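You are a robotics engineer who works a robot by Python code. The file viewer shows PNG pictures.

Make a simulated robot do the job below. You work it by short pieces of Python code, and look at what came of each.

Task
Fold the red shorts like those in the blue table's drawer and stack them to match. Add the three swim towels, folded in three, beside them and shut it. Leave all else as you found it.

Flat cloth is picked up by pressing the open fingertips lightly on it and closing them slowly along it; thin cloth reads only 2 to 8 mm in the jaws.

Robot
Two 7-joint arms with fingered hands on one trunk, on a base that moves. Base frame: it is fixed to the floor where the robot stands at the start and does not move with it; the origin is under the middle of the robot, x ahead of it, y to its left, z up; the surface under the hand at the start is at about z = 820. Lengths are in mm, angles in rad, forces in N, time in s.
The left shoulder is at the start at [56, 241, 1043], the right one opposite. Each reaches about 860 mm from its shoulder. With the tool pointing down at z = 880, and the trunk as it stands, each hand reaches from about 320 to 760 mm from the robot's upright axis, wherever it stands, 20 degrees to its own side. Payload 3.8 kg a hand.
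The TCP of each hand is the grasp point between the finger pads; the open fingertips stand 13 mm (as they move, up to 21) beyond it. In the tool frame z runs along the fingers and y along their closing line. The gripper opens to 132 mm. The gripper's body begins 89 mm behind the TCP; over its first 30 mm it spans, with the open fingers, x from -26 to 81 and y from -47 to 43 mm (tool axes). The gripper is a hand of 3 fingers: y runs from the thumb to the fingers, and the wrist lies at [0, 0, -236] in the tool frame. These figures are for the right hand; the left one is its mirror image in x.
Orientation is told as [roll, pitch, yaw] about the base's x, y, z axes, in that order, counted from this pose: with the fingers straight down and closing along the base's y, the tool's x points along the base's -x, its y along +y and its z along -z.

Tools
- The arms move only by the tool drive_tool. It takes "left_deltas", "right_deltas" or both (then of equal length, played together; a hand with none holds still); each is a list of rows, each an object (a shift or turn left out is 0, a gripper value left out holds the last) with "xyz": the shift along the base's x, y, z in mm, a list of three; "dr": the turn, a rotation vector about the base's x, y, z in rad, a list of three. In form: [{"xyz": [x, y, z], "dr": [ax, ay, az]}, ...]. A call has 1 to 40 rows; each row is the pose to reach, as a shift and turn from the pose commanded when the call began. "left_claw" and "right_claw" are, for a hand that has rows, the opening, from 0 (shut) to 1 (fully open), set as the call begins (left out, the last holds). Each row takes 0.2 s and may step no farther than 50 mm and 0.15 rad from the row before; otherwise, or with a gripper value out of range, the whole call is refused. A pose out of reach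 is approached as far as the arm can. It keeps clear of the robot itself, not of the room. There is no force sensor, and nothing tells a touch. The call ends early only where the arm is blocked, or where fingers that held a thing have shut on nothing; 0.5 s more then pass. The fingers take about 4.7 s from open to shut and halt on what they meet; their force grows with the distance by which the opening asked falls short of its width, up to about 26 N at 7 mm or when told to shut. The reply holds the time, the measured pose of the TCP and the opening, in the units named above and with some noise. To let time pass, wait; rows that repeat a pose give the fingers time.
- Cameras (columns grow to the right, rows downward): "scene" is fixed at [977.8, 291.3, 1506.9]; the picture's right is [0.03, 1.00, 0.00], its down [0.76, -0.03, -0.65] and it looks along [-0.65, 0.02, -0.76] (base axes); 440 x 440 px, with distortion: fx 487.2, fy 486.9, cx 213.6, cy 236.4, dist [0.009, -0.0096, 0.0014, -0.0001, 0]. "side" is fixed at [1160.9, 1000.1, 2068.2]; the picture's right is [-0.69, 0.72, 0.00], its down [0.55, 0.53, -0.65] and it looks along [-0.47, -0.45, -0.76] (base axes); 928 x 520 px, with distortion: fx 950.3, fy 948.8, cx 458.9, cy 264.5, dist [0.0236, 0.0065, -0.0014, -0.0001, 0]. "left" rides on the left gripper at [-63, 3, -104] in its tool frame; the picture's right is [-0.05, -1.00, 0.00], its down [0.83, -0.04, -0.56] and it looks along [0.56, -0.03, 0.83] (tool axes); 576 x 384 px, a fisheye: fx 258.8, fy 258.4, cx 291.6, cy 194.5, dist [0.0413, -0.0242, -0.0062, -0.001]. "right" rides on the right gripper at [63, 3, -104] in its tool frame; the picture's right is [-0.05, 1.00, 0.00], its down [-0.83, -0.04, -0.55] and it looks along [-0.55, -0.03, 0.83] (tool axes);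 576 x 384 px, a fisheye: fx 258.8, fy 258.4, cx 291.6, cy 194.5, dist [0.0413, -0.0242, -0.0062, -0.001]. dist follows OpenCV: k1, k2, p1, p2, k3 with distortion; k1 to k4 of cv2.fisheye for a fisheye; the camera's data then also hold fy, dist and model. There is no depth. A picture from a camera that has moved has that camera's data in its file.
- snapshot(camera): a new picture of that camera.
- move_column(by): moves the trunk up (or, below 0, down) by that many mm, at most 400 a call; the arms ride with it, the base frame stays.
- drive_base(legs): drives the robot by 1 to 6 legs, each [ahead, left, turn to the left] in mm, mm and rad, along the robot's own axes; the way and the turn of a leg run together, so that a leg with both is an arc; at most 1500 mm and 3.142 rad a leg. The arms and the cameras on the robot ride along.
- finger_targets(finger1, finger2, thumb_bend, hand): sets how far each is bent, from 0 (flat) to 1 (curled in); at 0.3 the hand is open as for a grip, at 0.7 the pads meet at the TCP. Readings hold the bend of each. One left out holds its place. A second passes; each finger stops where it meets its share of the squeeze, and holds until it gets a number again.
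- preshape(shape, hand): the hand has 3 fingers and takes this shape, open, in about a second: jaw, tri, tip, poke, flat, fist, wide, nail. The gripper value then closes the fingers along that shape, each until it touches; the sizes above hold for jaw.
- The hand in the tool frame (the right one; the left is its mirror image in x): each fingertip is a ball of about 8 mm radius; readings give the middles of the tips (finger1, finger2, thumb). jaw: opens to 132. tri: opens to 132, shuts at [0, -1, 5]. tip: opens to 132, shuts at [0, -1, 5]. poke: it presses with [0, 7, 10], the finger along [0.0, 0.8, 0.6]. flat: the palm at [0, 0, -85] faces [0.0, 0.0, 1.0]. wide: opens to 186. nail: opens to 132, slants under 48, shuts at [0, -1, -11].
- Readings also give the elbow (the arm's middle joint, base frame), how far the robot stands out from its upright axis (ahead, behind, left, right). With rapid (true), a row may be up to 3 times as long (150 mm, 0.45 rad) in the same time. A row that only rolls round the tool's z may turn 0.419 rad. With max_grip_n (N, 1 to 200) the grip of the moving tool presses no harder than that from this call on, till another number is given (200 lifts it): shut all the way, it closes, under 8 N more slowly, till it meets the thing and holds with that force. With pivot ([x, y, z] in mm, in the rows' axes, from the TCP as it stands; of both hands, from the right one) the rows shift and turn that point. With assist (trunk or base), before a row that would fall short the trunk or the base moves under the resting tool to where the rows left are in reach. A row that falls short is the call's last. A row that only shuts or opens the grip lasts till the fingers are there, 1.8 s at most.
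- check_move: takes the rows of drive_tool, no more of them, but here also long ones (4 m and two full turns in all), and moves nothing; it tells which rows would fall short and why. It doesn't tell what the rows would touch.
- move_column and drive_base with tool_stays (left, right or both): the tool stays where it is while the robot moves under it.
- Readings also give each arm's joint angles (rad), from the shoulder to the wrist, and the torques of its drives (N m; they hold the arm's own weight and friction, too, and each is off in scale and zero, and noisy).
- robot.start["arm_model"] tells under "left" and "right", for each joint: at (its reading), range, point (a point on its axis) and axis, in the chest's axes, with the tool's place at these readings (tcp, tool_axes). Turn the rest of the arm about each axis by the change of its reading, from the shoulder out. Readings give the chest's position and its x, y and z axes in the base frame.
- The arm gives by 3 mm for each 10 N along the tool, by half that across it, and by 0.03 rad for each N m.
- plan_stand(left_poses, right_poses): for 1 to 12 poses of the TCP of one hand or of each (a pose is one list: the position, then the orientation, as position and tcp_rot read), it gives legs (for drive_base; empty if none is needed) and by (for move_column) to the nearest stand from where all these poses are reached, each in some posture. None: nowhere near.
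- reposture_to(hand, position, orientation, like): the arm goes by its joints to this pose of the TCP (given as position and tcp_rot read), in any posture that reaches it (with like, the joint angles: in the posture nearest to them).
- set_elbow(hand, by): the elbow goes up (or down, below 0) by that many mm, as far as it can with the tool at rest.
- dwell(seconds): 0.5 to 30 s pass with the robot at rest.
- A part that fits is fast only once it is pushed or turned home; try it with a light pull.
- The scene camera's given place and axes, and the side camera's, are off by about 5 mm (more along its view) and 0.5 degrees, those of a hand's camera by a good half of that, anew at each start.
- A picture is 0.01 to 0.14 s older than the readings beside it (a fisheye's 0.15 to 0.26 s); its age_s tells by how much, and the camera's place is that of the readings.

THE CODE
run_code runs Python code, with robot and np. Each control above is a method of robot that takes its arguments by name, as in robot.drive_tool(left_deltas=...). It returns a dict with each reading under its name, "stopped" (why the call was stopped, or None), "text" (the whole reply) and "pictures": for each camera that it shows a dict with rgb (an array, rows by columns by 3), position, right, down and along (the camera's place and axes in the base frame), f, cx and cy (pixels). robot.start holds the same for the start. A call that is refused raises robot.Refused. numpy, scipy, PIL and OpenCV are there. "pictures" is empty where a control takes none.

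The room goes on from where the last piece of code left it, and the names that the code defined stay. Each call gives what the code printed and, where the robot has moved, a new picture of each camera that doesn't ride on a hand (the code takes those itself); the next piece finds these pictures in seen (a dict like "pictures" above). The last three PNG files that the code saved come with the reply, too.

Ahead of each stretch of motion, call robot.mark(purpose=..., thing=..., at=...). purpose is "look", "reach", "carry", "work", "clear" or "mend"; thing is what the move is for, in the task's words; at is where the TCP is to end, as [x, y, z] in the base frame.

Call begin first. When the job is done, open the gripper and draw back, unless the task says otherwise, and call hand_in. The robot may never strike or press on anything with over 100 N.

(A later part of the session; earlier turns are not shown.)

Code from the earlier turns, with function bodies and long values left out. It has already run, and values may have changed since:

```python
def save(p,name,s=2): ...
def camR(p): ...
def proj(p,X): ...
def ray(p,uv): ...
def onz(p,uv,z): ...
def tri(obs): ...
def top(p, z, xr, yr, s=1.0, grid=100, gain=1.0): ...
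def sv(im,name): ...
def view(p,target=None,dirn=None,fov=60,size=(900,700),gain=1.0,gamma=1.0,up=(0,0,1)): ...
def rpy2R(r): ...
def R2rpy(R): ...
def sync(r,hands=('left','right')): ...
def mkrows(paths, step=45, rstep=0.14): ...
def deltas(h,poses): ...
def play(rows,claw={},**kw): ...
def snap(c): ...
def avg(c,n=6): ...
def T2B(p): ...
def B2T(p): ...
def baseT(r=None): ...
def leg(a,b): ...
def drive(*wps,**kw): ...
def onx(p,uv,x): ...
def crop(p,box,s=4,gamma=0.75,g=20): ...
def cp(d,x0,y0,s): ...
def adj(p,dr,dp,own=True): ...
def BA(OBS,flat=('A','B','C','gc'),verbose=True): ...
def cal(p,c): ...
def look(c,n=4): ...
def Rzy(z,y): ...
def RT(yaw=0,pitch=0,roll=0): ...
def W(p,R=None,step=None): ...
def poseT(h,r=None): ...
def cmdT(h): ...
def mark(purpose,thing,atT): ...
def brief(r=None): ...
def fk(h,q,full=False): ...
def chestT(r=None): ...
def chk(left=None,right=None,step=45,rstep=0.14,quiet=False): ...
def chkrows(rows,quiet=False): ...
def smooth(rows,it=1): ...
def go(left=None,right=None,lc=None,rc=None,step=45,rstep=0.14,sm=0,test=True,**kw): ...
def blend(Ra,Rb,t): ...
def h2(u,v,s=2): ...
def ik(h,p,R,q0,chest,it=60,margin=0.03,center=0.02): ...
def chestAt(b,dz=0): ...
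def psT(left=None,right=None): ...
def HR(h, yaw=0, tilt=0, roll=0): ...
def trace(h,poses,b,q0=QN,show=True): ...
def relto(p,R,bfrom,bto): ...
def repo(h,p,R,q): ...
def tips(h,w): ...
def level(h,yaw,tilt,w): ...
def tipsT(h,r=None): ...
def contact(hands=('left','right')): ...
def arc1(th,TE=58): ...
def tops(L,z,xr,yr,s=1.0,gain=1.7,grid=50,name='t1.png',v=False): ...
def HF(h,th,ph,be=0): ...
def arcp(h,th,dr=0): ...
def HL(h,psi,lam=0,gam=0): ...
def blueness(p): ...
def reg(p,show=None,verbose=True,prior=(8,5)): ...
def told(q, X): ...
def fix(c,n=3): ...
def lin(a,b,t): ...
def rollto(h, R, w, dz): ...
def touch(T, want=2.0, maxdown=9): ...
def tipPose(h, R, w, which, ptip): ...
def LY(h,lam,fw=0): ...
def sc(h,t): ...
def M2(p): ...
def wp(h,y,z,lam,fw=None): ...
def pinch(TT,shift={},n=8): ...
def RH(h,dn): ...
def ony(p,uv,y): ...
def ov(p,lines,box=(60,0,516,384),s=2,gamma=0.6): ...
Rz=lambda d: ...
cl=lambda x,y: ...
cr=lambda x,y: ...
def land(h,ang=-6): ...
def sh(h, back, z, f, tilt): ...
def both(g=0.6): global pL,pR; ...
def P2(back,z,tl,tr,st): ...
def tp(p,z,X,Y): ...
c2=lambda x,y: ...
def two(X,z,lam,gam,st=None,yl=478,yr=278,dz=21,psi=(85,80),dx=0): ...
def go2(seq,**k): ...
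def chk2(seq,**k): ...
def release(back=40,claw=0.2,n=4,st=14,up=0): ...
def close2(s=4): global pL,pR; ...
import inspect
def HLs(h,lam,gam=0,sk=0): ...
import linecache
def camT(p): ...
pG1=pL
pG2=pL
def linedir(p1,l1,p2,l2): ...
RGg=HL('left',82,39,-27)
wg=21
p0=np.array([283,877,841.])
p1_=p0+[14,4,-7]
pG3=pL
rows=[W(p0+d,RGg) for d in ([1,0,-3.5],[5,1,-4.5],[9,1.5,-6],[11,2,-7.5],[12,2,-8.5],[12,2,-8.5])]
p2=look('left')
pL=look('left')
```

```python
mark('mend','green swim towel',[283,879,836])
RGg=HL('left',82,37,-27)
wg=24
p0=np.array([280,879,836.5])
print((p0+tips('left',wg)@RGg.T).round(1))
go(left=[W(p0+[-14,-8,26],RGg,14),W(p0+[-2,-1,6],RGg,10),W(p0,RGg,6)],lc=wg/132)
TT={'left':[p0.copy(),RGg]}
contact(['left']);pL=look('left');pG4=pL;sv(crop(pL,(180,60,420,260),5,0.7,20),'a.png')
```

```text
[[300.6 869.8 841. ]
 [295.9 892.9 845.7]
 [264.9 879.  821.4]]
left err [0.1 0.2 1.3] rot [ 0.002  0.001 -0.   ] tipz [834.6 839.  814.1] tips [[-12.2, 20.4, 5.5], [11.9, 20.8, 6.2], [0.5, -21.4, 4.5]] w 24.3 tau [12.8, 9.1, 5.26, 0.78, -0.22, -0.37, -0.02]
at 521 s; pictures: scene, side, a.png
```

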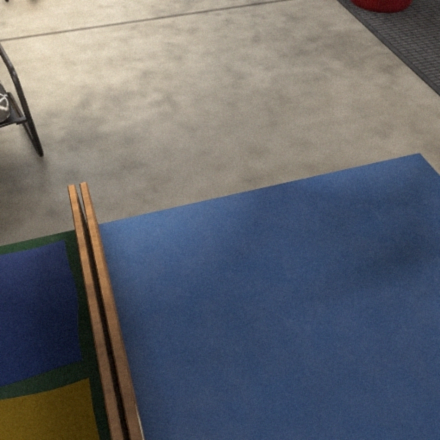

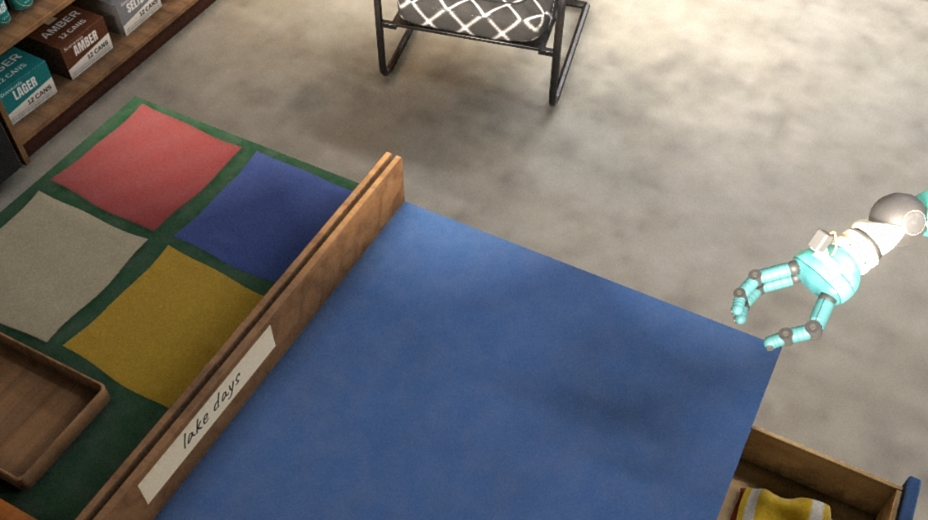

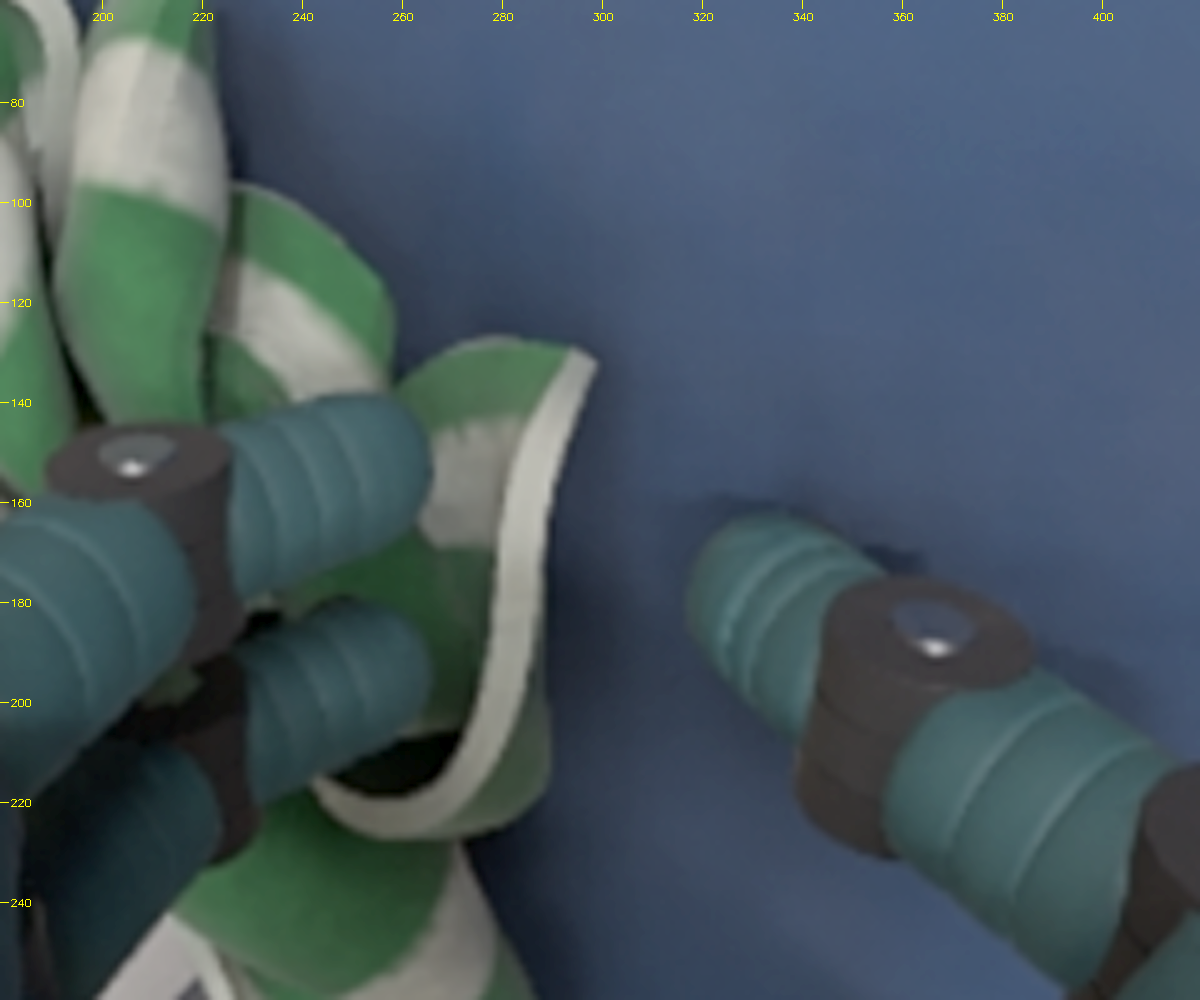

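```python
go(left=[W(p0+[3,1,-3.5],RGg,5),W(p0+[20,4,-4],RGg,6)])
contact(['left']);pL=look('left');pG5=pL;sv(crop(pL,(180,60,420,260),5,0.7,20),'a.png')
print(tipsT('left'))
```

```text
left err [-0.8 -0.2  4.7] rot [0.002 0.001 0.002] tipz [834.  837.4 814.9] tips [[-12.2, 20.4, 5.5], [11.8, 19.4, 6.4], [-0.4, -19.4, 4.0]] w 21.8 tau [11.2, 6.59, 3.4, 0.46, 0.04, -0.27, -0.01]
[[321.34101211 873.72733178 841.9805647 ]
 [316.22101845 896.95751237 845.43807462]
 [285.50085399 882.51320922 822.90646122]]
at 523 s; pictures: scene, side, a.png
```

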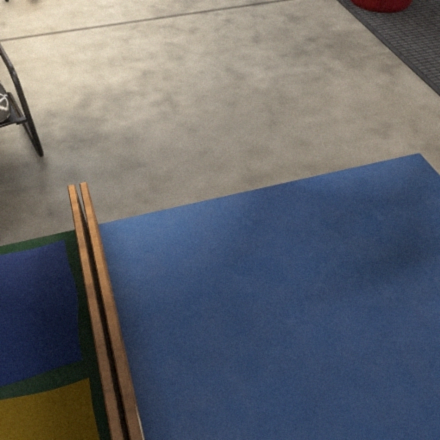

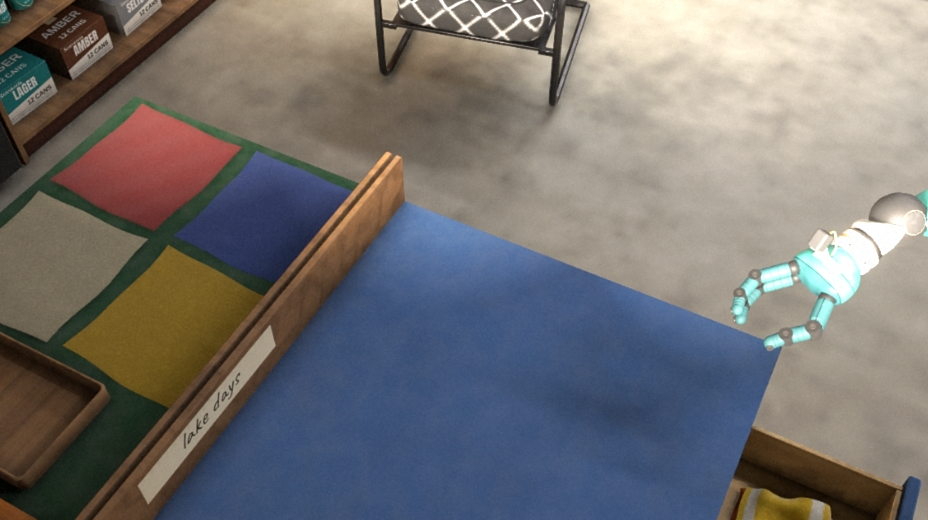

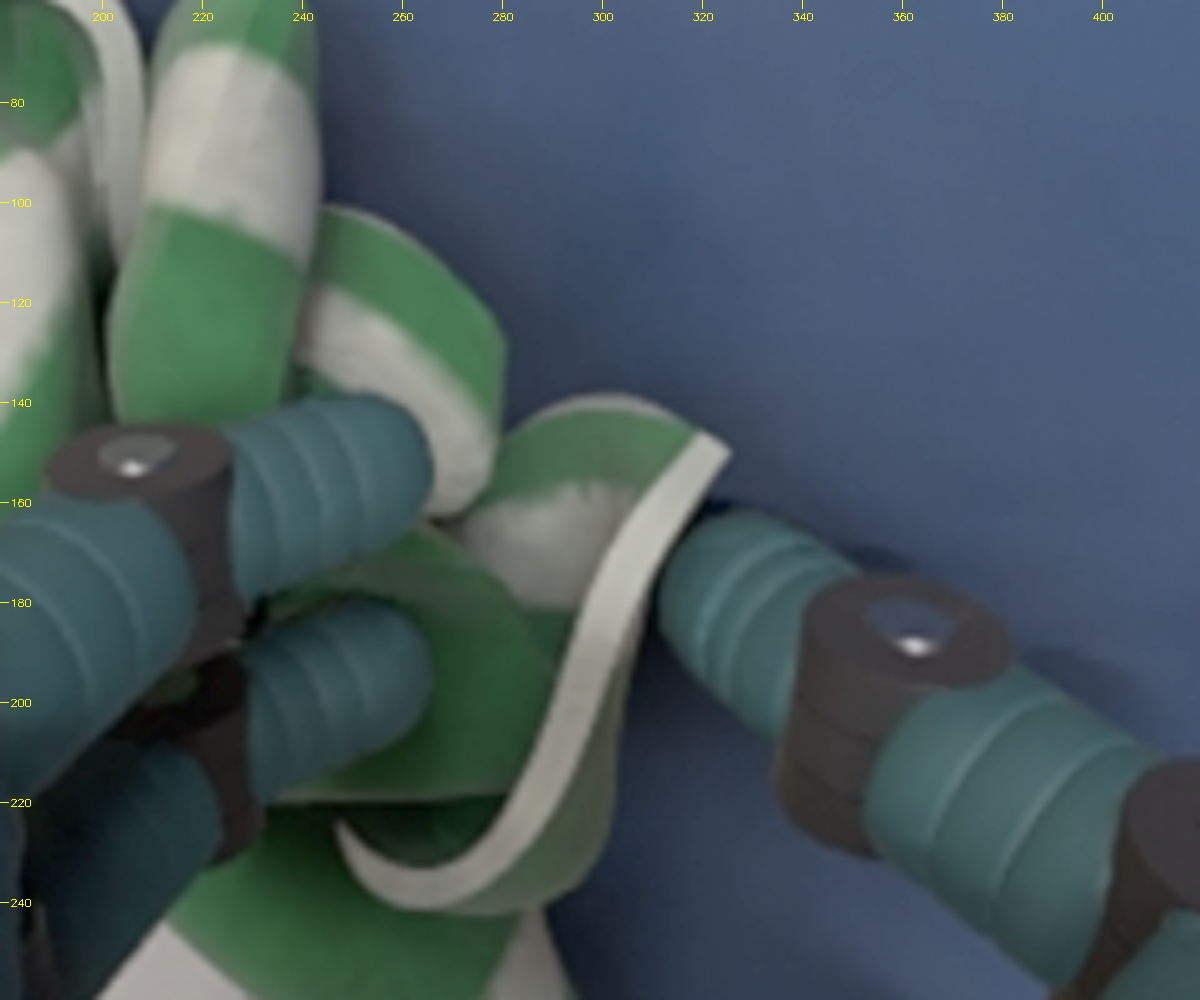

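```python
for nm,a,b in (('tip',(296.5,130.5),(322.5,148)),('a',(287,143),(312,159)),('b',(283,169),(299,184)),('bowl',(262,225),(272,240)),('heap s',(228,112),(243,116)),('heap s2',(222,104),(241,112))):
    print(nm,tri([(pG4,a),(pG5,b)]))
print(pG4['position'],pG5['position'])
sv(np.hstack([crop(pG4,(250,110,350,230),8,0.6,10),crop(pG5,(250,110,350,230),8,0.6,10)]),'b.png')
```

```text
tip (array([293.66379895, 872.32300137, 812.57380371]), [2.3939232776302974, 2.393923277630224])
a (array([297.94885406, 882.52447208, 813.38893869]), [1.9371938165167115, 1.9371938165166318])
b (array([309.80304345, 923.7638223 , 797.38621411]), [2.990345349120585, 2.990345349120395])
bowl (array([312.75732729, 977.11944346, 818.55617605]), [3.8119859285679034, 3.811985928568443])
heap s (array([386.93000744, 914.69139379, 774.98593534]), [0.09307834985471548, 0.09307834985479363])
heap s2 (array([350.9829425 , 876.82578971, 813.12816839]), [1.081128952537797, 1.0811289525381131])
[235.60003058 788.33100656 911.9990547 ] [254.93191671 792.24252356 911.21876369]
at 523 s; pictures: b.png
```

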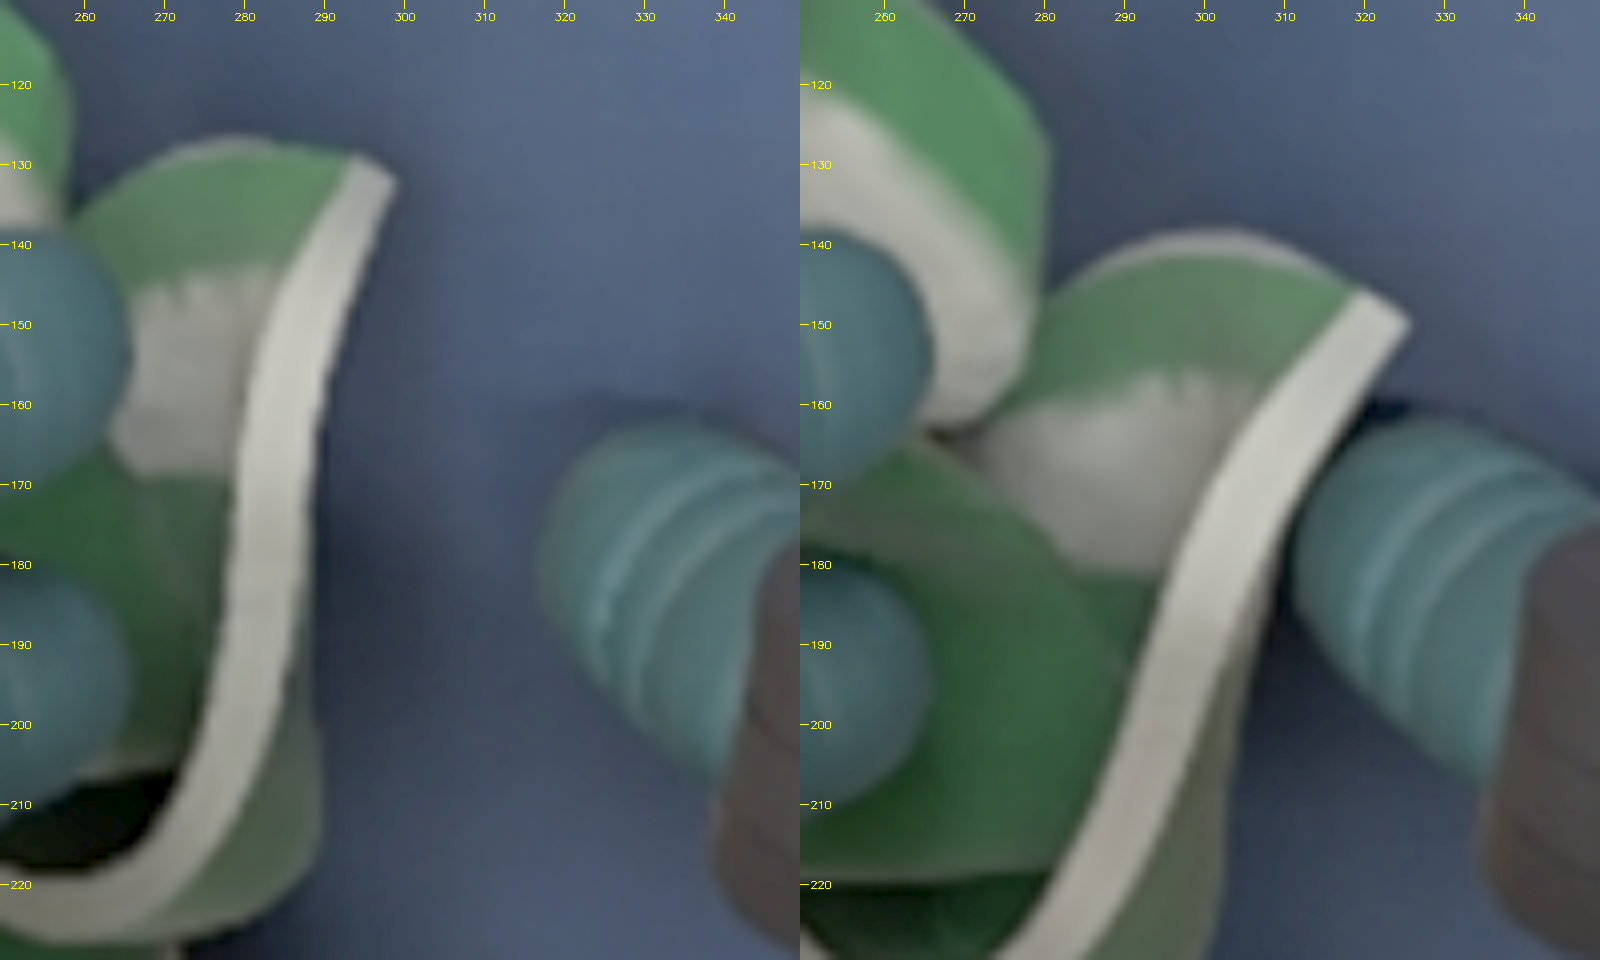

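```python
pc0=cmdT('left')[0]
rows=[W(pc0+d,RGg) for d in ([0,0,0],[-1,0.3,0],[-2,0.6,-0.5],[-2,1,-1],[-2,1,-1.5],[-2,1,-1.5])]
play({'left':rows},{'left':0})
p2=look('left');contact(['left'])
sv(crop(p2,(180,60,420,260),5,0.7,20),'a.png')
```

```text
left err [1.  0.6 0.5] rot [ 0.002  0.001 -0.   ] tipz [818.9 823.7 818. ] tips [[-11.9, 3.9, 5.6], [12.0, 3.3, 5.1], [-0.1, -4.8, 3.5]] w 0.0 tau [14.0, 9.52, 5.04, 1.35, -0.25, -0.45, 0.01]
at 526 s; pictures: scene, side, a.png
```

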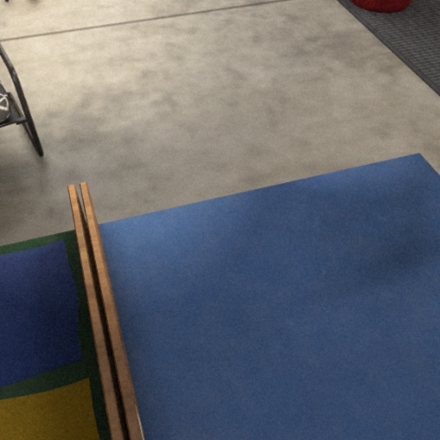

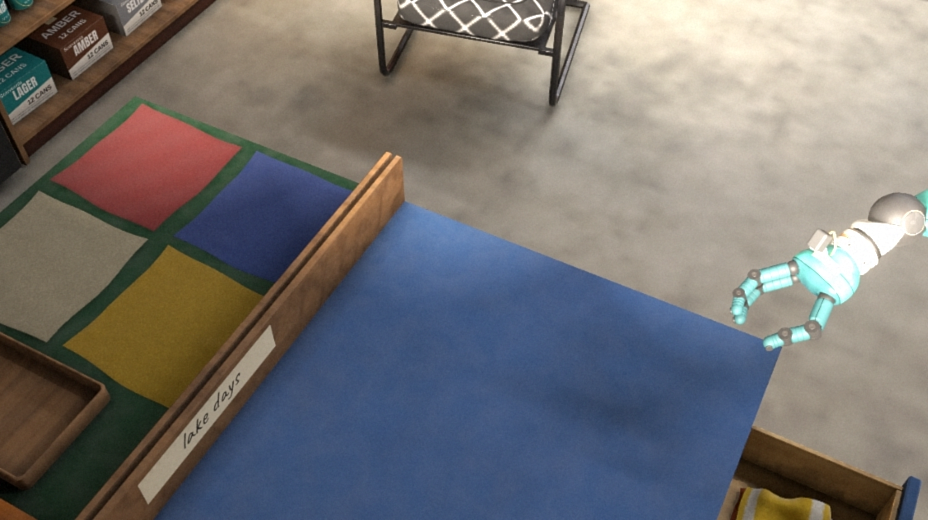

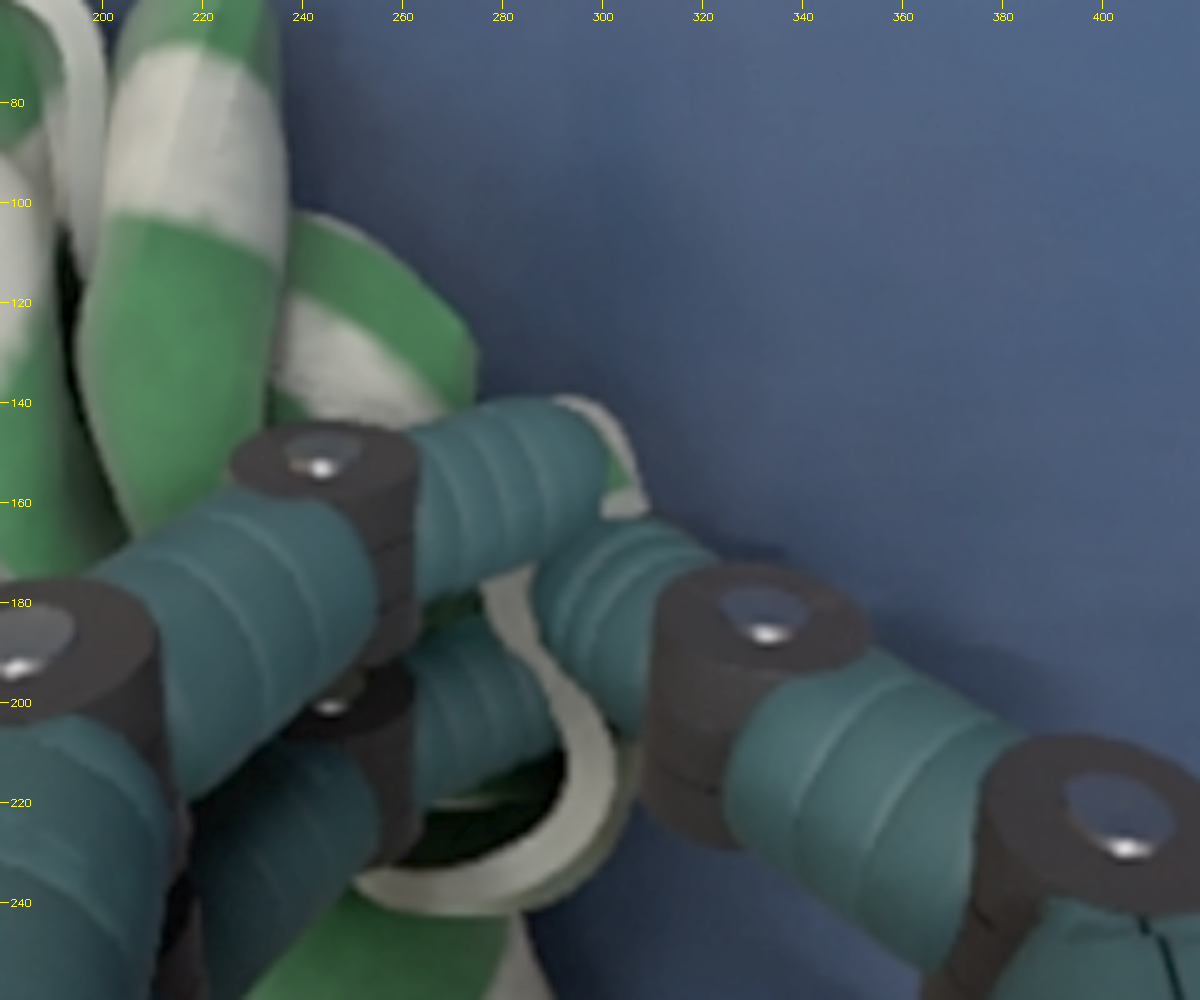

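```python
mark('carry','green swim towel',[250,800,920])
pc0=cmdT('left')[0]
go(left=[W(pc0+[-3,-4,14],RGg,8),W([275,845,880],RGg,18),W([250,800,925],HL('left',82,37,-15),25)],sm=1)
brief();pL=look('left');sv(crop(pL,(100,20,480,330),3,0.7,20),'a.png')
```

```text
t 527.8 stopped None baseT [-4.61082e+02  3.43124e+02  1.00000e-03] trunk [-343.0, 138.0] out [730.0, 280.0, 560.0, 620.0]
left [250.4 799.8 927.7] z [ 0.58  0.16 -0.8 ] y [0.8  0.09 0.6 ] w 0.0 bend [0.72, 0.72, 0.7] q [1.543, 1.375, -0.7, 1.377, -2.012, 1.293, -2.635] elb [-167.  837. 1044.]
right [  51.8  169.2 1060.3] z [ 0.5   0.8  -0.34] y [ 0.82 -0.56 -0.13] w 43.4 bend [0.56, 0.57, 0.57] q [1.967, 1.934, -1.286, 2.199, -0.565, 0.422, -2.18] elb [-306. -197. 1140.]
at 528 s; pictures: scene, side, a.png
```

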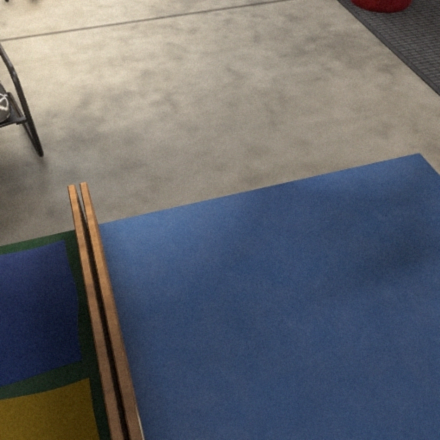

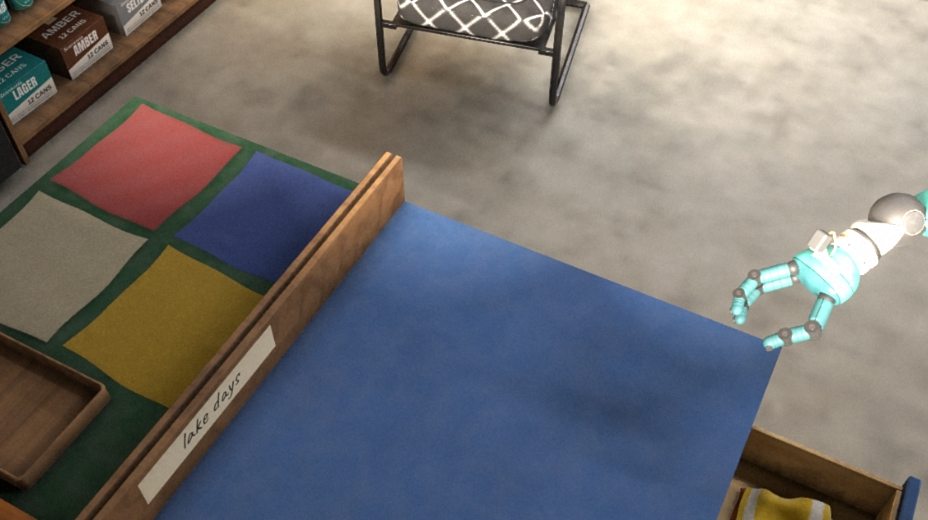

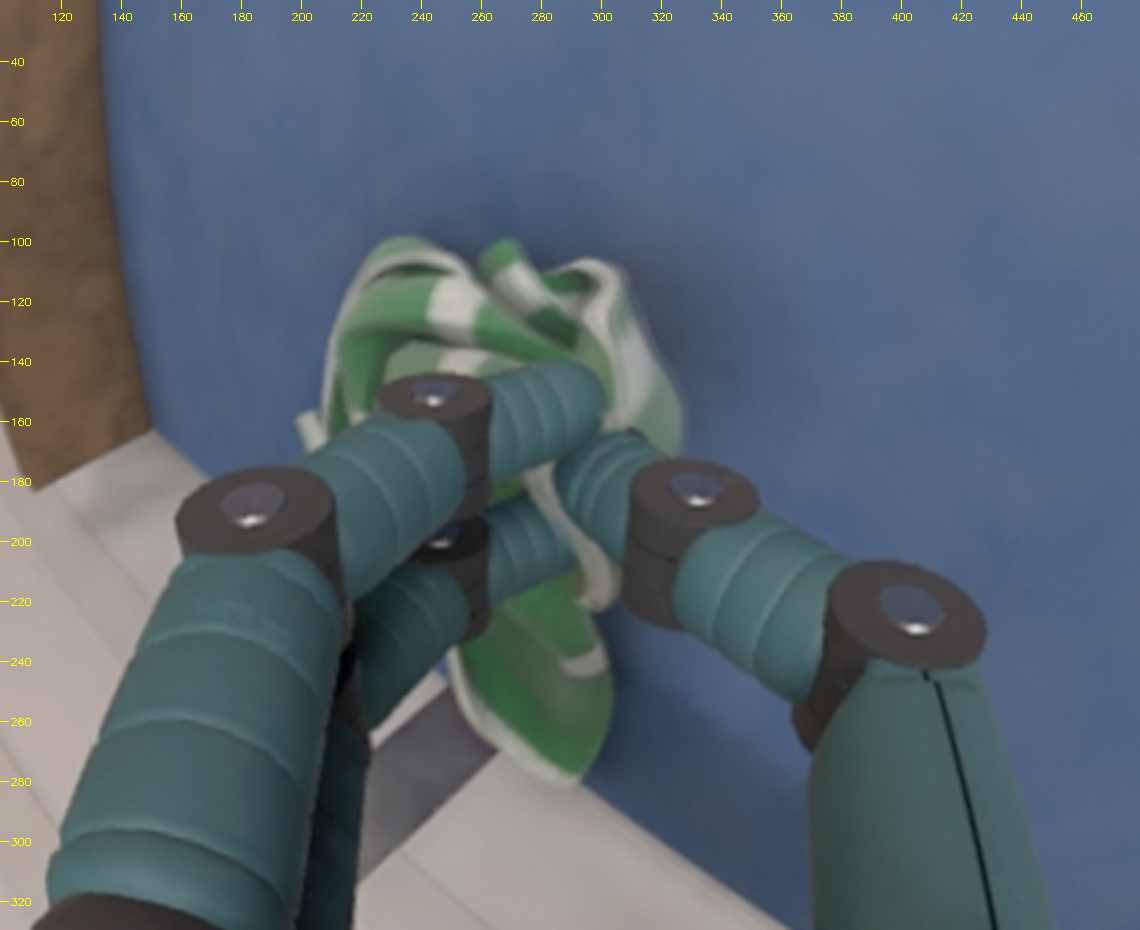

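```python
L=[W([215,740,1050],HL('left',84,38,0),32),W([165,640,1180],HL('left',87,40,18),32),W([110,500,1240],HL('left',90,42,34),28),W([90,430,1245],HL('left',90,42,40),14)]
print(chk(left=L))
mark('carry','green swim towel',[90,430,1245])
go(left=L,sm=1)
brief()
pR=look('right',1);pL=look('left',1);ps=fix('side',1)
sv(np.hstack([crop(pL,(230,40,480,290),3,1.1,40),crop(pR,(100,0,350,250),3,0.9,20)]),'a.png')
sv(crop(ps,(560,330,770,520),4,1.0,20),'b.png')
```

```text
23 rows: every row is in reach
True
t 533.5 stopped None baseT [-4.61082e+02  3.43124e+02  1.00000e-03] trunk [-343.0, 138.0] out [570.0, 280.0, 450.0, 620.0]
left [  90.8  430.2 1245.7] z [ 0.51 -0.43 -0.74] y [0.85 0.13 0.51] w 0.0 bend [0.72, 0.72, 0.7] q [2.379, 1.038, -0.689, 1.491, -1.511, 1.749, -2.03] elb [-103.  712. 1193.]
right [  51.9  169.5 1058.7] z [ 0.5   0.8  -0.34] y [ 0.81 -0.56 -0.13] w 43.4 bend [0.56, 0.57, 0.57] q [1.972, 1.936, -1.281, 2.197, -0.572, 0.429, -2.166] elb [-306. -196. 1137.]
at 534 s; pictures: scene, side, a.png, b.png
```

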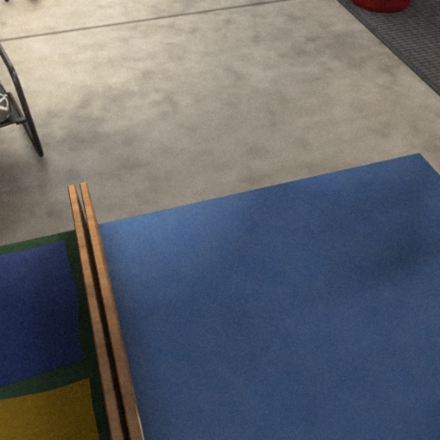

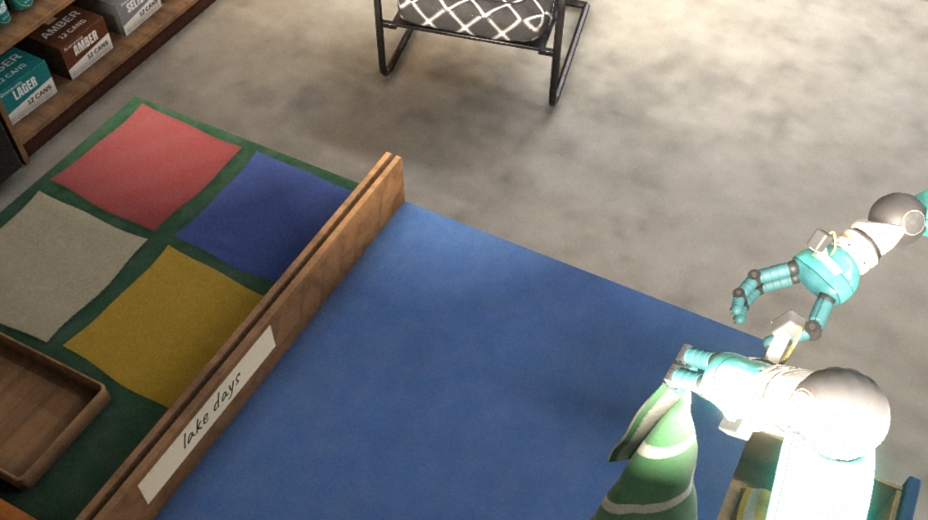

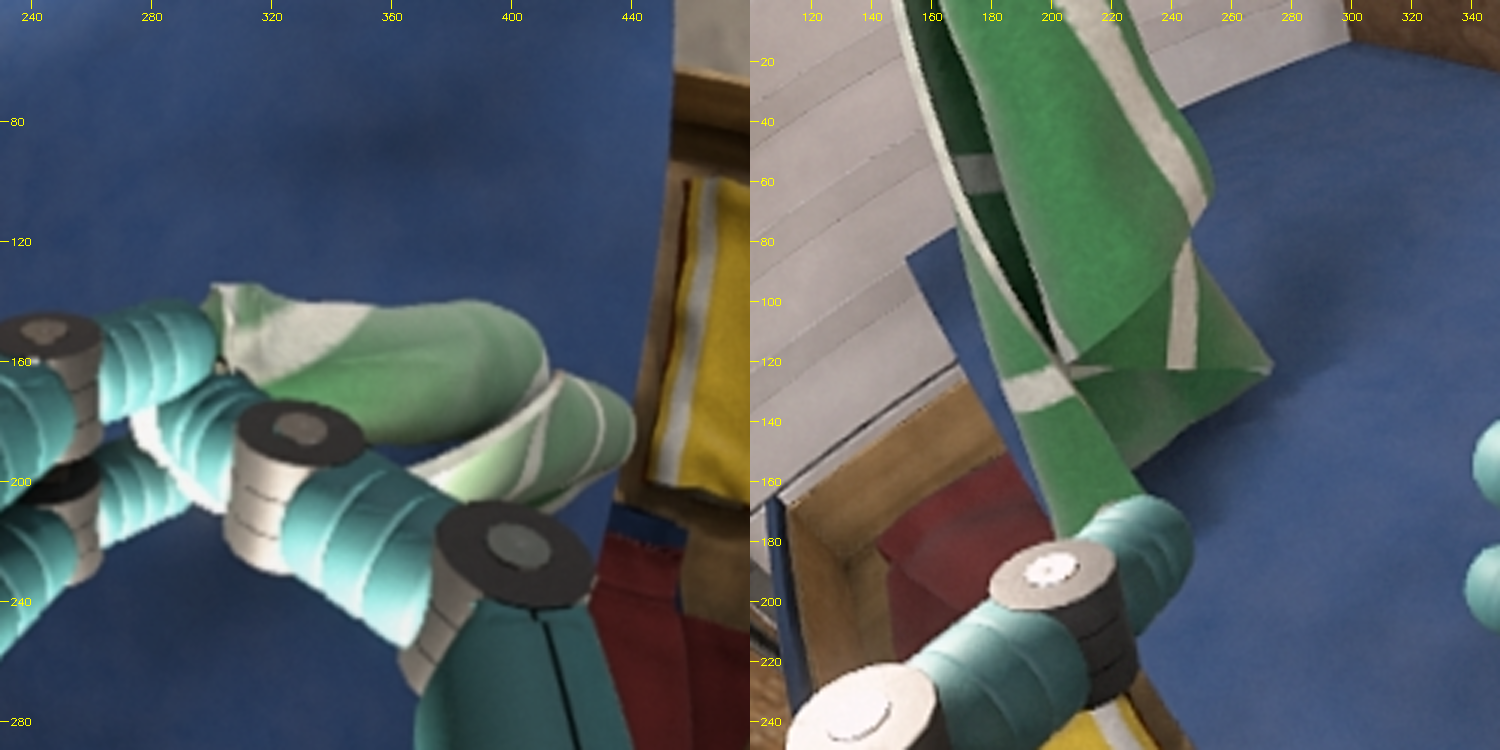

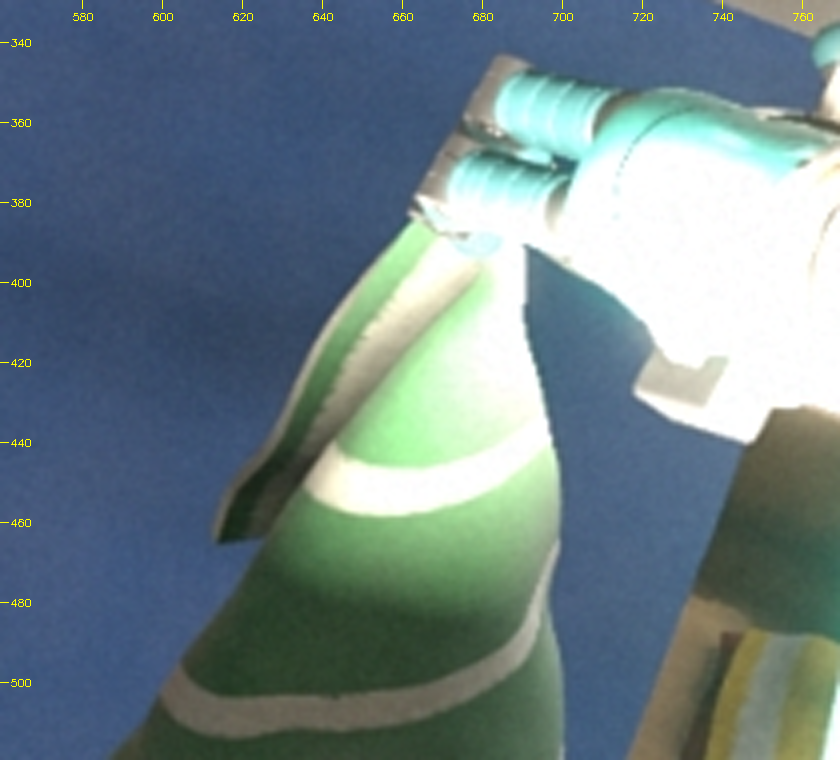

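```python
print(tri([(pR,(252,68)),(ps,(614,465))]))
sv(crop(pR,(170,0,290,140),7,0.8,10),'a.png')
for psi,lam,gam in ((150,42,70),(170,42,90),(180,42,100),(190,45,100),(180,30,90),(195,42,110)):
    print(psi,lam,gam,end=' ');chk(left=[W([80,420,1270],HL('left',(90+psi)/2,(42+lam)/2,(40+gam)/2)),W([70,410,1285],HL('left',psi,lam,gam))])
```

```text
(array([145.57391319, 420.85449181, 999.17076226]), [4.541345817978487, 4.541345817978569])
150 42 70 8 rows: left hand would fall short: row 8 (row 8: joint 6, 7 at its end (1 is at the shoulder); short by 2.0 mm and 0.052 rad; another posture of the arm reaches the last pose)
170 42 90 10 rows: left hand would fall short: row 8, 9, 10 (row 8: joint 6, 7 at its end (1 is at the shoulder); short by 4.0 mm and 0.14 rad; another posture of the arm reaches the last pose)
180 42 100 12 rows: left hand would fall short: row 8, 9, 10, 11, 12 (row 8: joint 6, 7 at its end (1 is at the shoulder); short by 2.0 mm and 0.087 rad; another posture of the arm reaches the last pose)
190 45 100 12 rows: left hand would fall short: row 8, 9, 10, 11, 12 (row 8: joint 6, 7 at its end (1 is at the shoulder); short by 5.0 mm and 0.175 rad; another posture of the arm reaches the last pose)
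180 30 90 12 rows: left hand would fall short: row 8, 9, 10, 11, 12 (row 8: joint 6, 7 at its end (1 is at the shoulder); short by 3.0 mm and 0.122 rad; another posture of the arm reaches the last pose)
195 42 110 14 rows: left hand would fall short: row 8, 9, 10, 11, 12, 13, 14 (row 8: joint 6, 7 at its end (1 is at the shoulder); short by 2.0 mm and 0.087 rad; the last pose is in reach with the trunk moved by 50.0 mm)
at 538 s; pictures: scene, side, a.png
```

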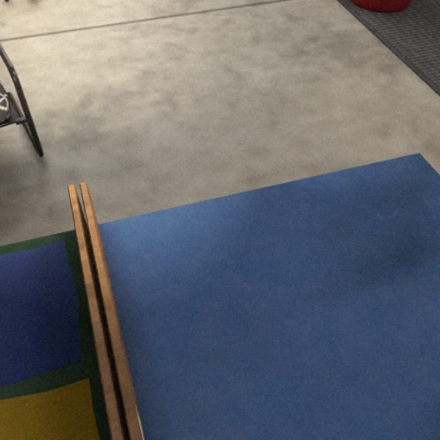

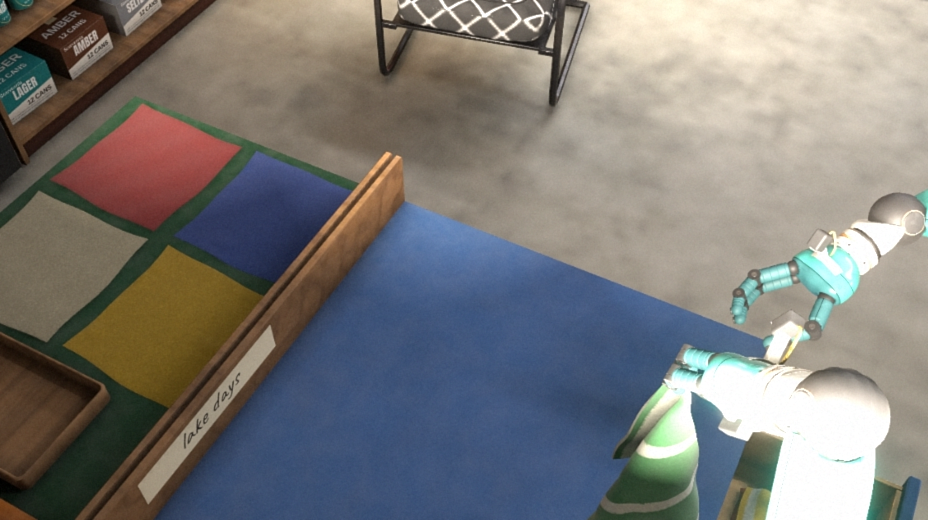

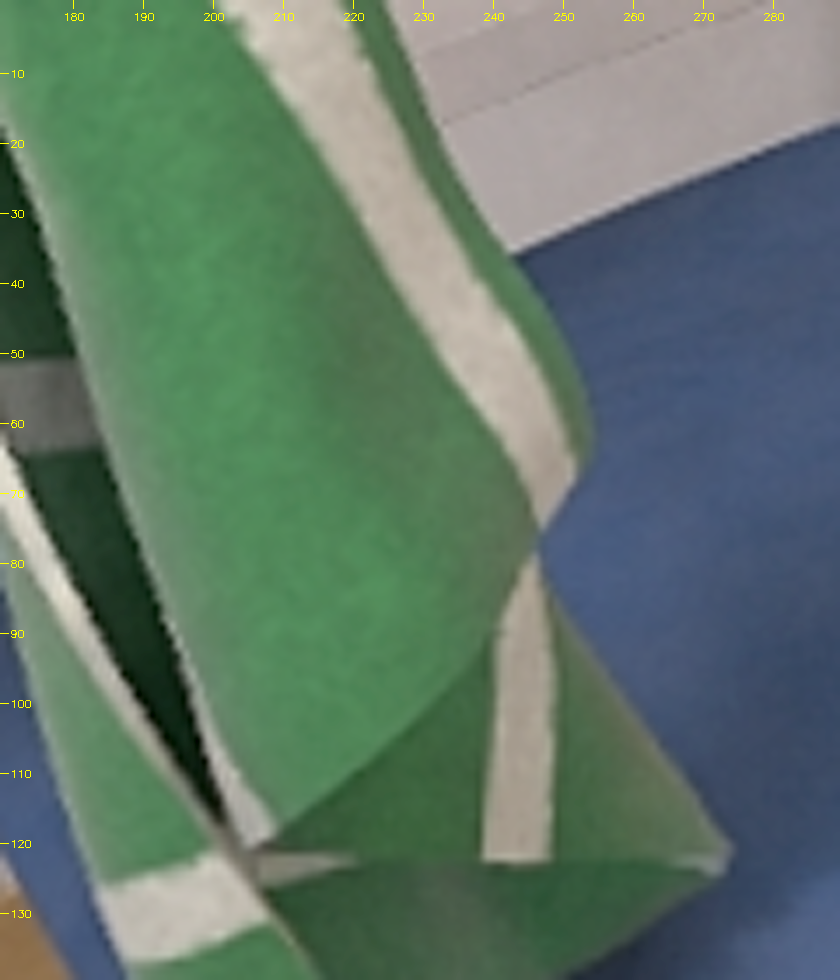

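```python
import io,contextlib
def ok(**k):
    with contextlib.redirect_stdout(io.StringIO()): return chk(**k)
R0=cmdT('left')[1]
for pos in ([40,400,1285],[20,330,1285]):
  for lam,gam in ((55,50),(55,80),(65,70),(50,65)):
    best=None
    for psi in (135,150,165,180,195):
        Rn=HL('left',psi,lam,gam)
        if ok(left=[W((np.array(pos)+[90,430,1245])/2,blend(R0,Rn,0.5)),W(pos,Rn)]): best=psi
        else: break
    print(pos,lam,gam,best)
for B_ in ([70,370,1060],[50,300,1060]):
  for az in (100,115,130,145):
    Rn=HL('right',az,70,az);p=np.array(B_,float)
    print(B_,az,ok(right=[W(p-Rn[:,2]*120,Rn),W(p,Rn)]))
```

```text
[40, 400, 1285] 55 50 None
[40, 400, 1285] 55 80 None
[40, 400, 1285] 65 70 None
[40, 400, 1285] 50 65 None
[20, 330, 1285] 55 50 None
[20, 330, 1285] 55 80 None
[20, 330, 1285] 65 70 None
[20, 330, 1285] 50 65 None
[70, 370, 1060] 100 False
[70, 370, 1060] 115 False
[70, 370, 1060] 130 False
[70, 370, 1060] 145 False
[50, 300, 1060] 100 False
[50, 300, 1060] 115 False
[50, 300, 1060] 130 False
[50, 300, 1060] 145 False
at 539 s; pictures: scene, side
```

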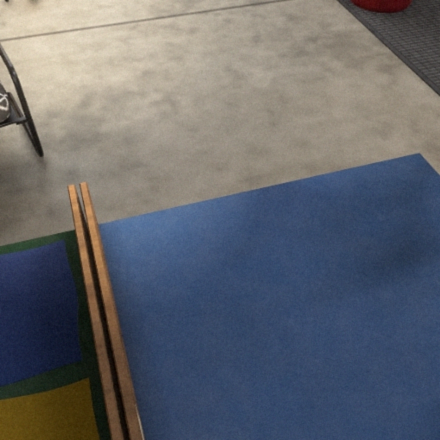

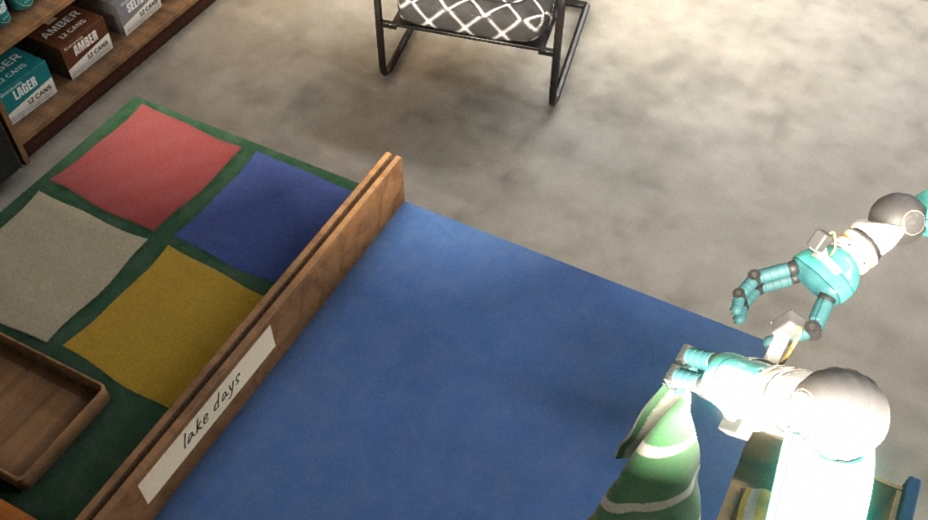

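```python
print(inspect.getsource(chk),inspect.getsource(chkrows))
Rn=HL('left',135,55,50);chk(left=[W([65,415,1265],blend(R0,Rn,0.5)),W([40,400,1285],Rn)])
for az in (90,100,115):
    Rn=HL('right',az,70,az);p=np.array([70,370,1060.]);chk(right=[W(p-Rn[:,2]*120,Rn),W(p,Rn)])
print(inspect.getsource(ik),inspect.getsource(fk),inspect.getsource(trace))
```

```text
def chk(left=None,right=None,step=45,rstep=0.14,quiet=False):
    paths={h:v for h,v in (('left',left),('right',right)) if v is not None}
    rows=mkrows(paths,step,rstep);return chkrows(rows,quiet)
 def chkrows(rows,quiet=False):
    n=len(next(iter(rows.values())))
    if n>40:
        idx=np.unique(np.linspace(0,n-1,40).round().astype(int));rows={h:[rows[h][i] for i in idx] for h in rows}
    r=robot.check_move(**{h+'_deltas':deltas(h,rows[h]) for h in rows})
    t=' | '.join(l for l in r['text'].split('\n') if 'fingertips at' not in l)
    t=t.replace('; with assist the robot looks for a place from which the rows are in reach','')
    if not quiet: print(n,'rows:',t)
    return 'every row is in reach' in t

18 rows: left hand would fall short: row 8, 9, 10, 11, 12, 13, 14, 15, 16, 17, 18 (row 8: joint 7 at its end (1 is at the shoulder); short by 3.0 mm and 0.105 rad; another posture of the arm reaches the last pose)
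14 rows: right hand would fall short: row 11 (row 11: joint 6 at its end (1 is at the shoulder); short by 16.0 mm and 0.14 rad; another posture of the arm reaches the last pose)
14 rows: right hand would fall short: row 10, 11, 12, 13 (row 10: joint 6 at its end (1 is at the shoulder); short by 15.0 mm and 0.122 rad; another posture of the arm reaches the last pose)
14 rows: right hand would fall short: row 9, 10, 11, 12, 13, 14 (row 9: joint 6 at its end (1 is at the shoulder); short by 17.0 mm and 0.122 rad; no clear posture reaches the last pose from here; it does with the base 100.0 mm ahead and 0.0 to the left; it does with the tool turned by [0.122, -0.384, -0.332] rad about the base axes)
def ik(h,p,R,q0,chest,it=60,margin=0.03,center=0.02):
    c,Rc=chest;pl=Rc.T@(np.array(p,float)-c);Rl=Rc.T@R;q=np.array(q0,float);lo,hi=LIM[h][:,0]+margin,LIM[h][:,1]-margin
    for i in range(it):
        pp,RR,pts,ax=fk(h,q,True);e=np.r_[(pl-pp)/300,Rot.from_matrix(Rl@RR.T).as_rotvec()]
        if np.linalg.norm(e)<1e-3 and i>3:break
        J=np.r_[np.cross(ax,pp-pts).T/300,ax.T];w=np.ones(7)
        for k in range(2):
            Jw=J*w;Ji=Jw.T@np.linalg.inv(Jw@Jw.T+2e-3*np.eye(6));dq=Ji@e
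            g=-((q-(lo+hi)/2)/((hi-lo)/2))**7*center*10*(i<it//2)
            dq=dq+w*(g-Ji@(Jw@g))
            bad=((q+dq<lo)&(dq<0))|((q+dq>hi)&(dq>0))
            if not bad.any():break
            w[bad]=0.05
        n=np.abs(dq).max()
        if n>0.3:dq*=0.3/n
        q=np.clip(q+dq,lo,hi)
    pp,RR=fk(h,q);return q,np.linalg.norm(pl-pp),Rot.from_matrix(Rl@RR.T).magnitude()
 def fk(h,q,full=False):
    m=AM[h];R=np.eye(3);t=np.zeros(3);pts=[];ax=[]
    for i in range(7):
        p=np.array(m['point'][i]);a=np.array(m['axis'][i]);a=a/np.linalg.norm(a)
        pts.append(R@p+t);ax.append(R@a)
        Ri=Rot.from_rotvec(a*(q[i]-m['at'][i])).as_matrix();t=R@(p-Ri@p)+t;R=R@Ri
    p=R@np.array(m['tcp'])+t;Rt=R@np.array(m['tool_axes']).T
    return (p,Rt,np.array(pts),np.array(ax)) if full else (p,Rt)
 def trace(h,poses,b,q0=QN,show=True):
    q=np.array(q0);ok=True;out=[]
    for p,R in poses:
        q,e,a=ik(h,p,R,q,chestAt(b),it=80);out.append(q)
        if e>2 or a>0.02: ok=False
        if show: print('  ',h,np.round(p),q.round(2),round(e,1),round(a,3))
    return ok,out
at 539 s; pictures: scene, side
```

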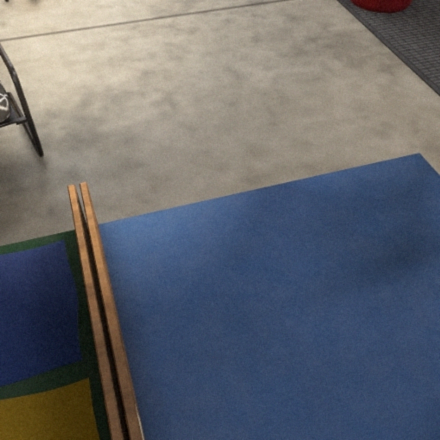

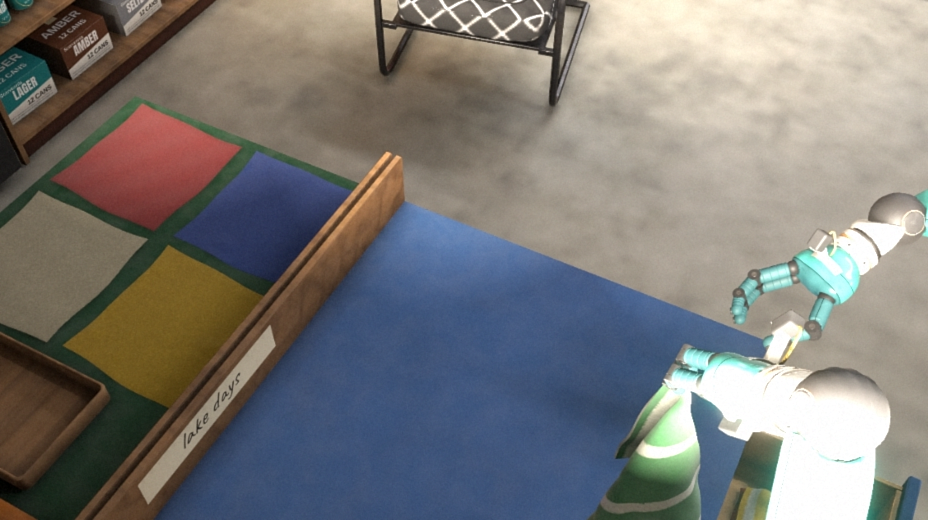

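```python
import types,dis
def gl(co):
    s={i.argval for i in dis.get_instructions(co) if i.opname=='LOAD_GLOBAL'}
    for c in co.co_consts:
        if isinstance(c,types.CodeType): s|=gl(c)
    return s
use={}
for n_,v in list(globals().items()):
    if isinstance(v,types.FunctionType) and v.__globals__ is globals():
        for g in gl(v.__code__):
            if g in globals() and not callable(globals()[g]) and not isinstance(globals()[g],types.ModuleType): use.setdefault(g,[]).append(n_)
print(use)
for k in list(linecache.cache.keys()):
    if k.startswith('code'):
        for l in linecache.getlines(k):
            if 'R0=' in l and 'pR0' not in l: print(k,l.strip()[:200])
```

```text
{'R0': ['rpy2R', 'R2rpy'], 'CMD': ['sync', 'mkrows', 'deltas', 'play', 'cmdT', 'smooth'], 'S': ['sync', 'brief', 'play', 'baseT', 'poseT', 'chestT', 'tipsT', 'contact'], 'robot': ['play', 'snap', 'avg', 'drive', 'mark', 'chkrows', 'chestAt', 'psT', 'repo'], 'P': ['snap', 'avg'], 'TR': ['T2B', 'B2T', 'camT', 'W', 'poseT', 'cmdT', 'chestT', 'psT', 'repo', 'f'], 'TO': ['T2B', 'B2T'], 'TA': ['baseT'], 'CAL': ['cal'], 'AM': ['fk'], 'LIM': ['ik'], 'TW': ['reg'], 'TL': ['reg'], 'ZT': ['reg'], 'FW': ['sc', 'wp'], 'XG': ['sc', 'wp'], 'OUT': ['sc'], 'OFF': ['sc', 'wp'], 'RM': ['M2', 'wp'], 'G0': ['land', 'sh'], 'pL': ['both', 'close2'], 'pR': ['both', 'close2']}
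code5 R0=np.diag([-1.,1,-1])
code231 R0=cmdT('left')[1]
at 539 s; pictures: none, as the robot has not moved
```

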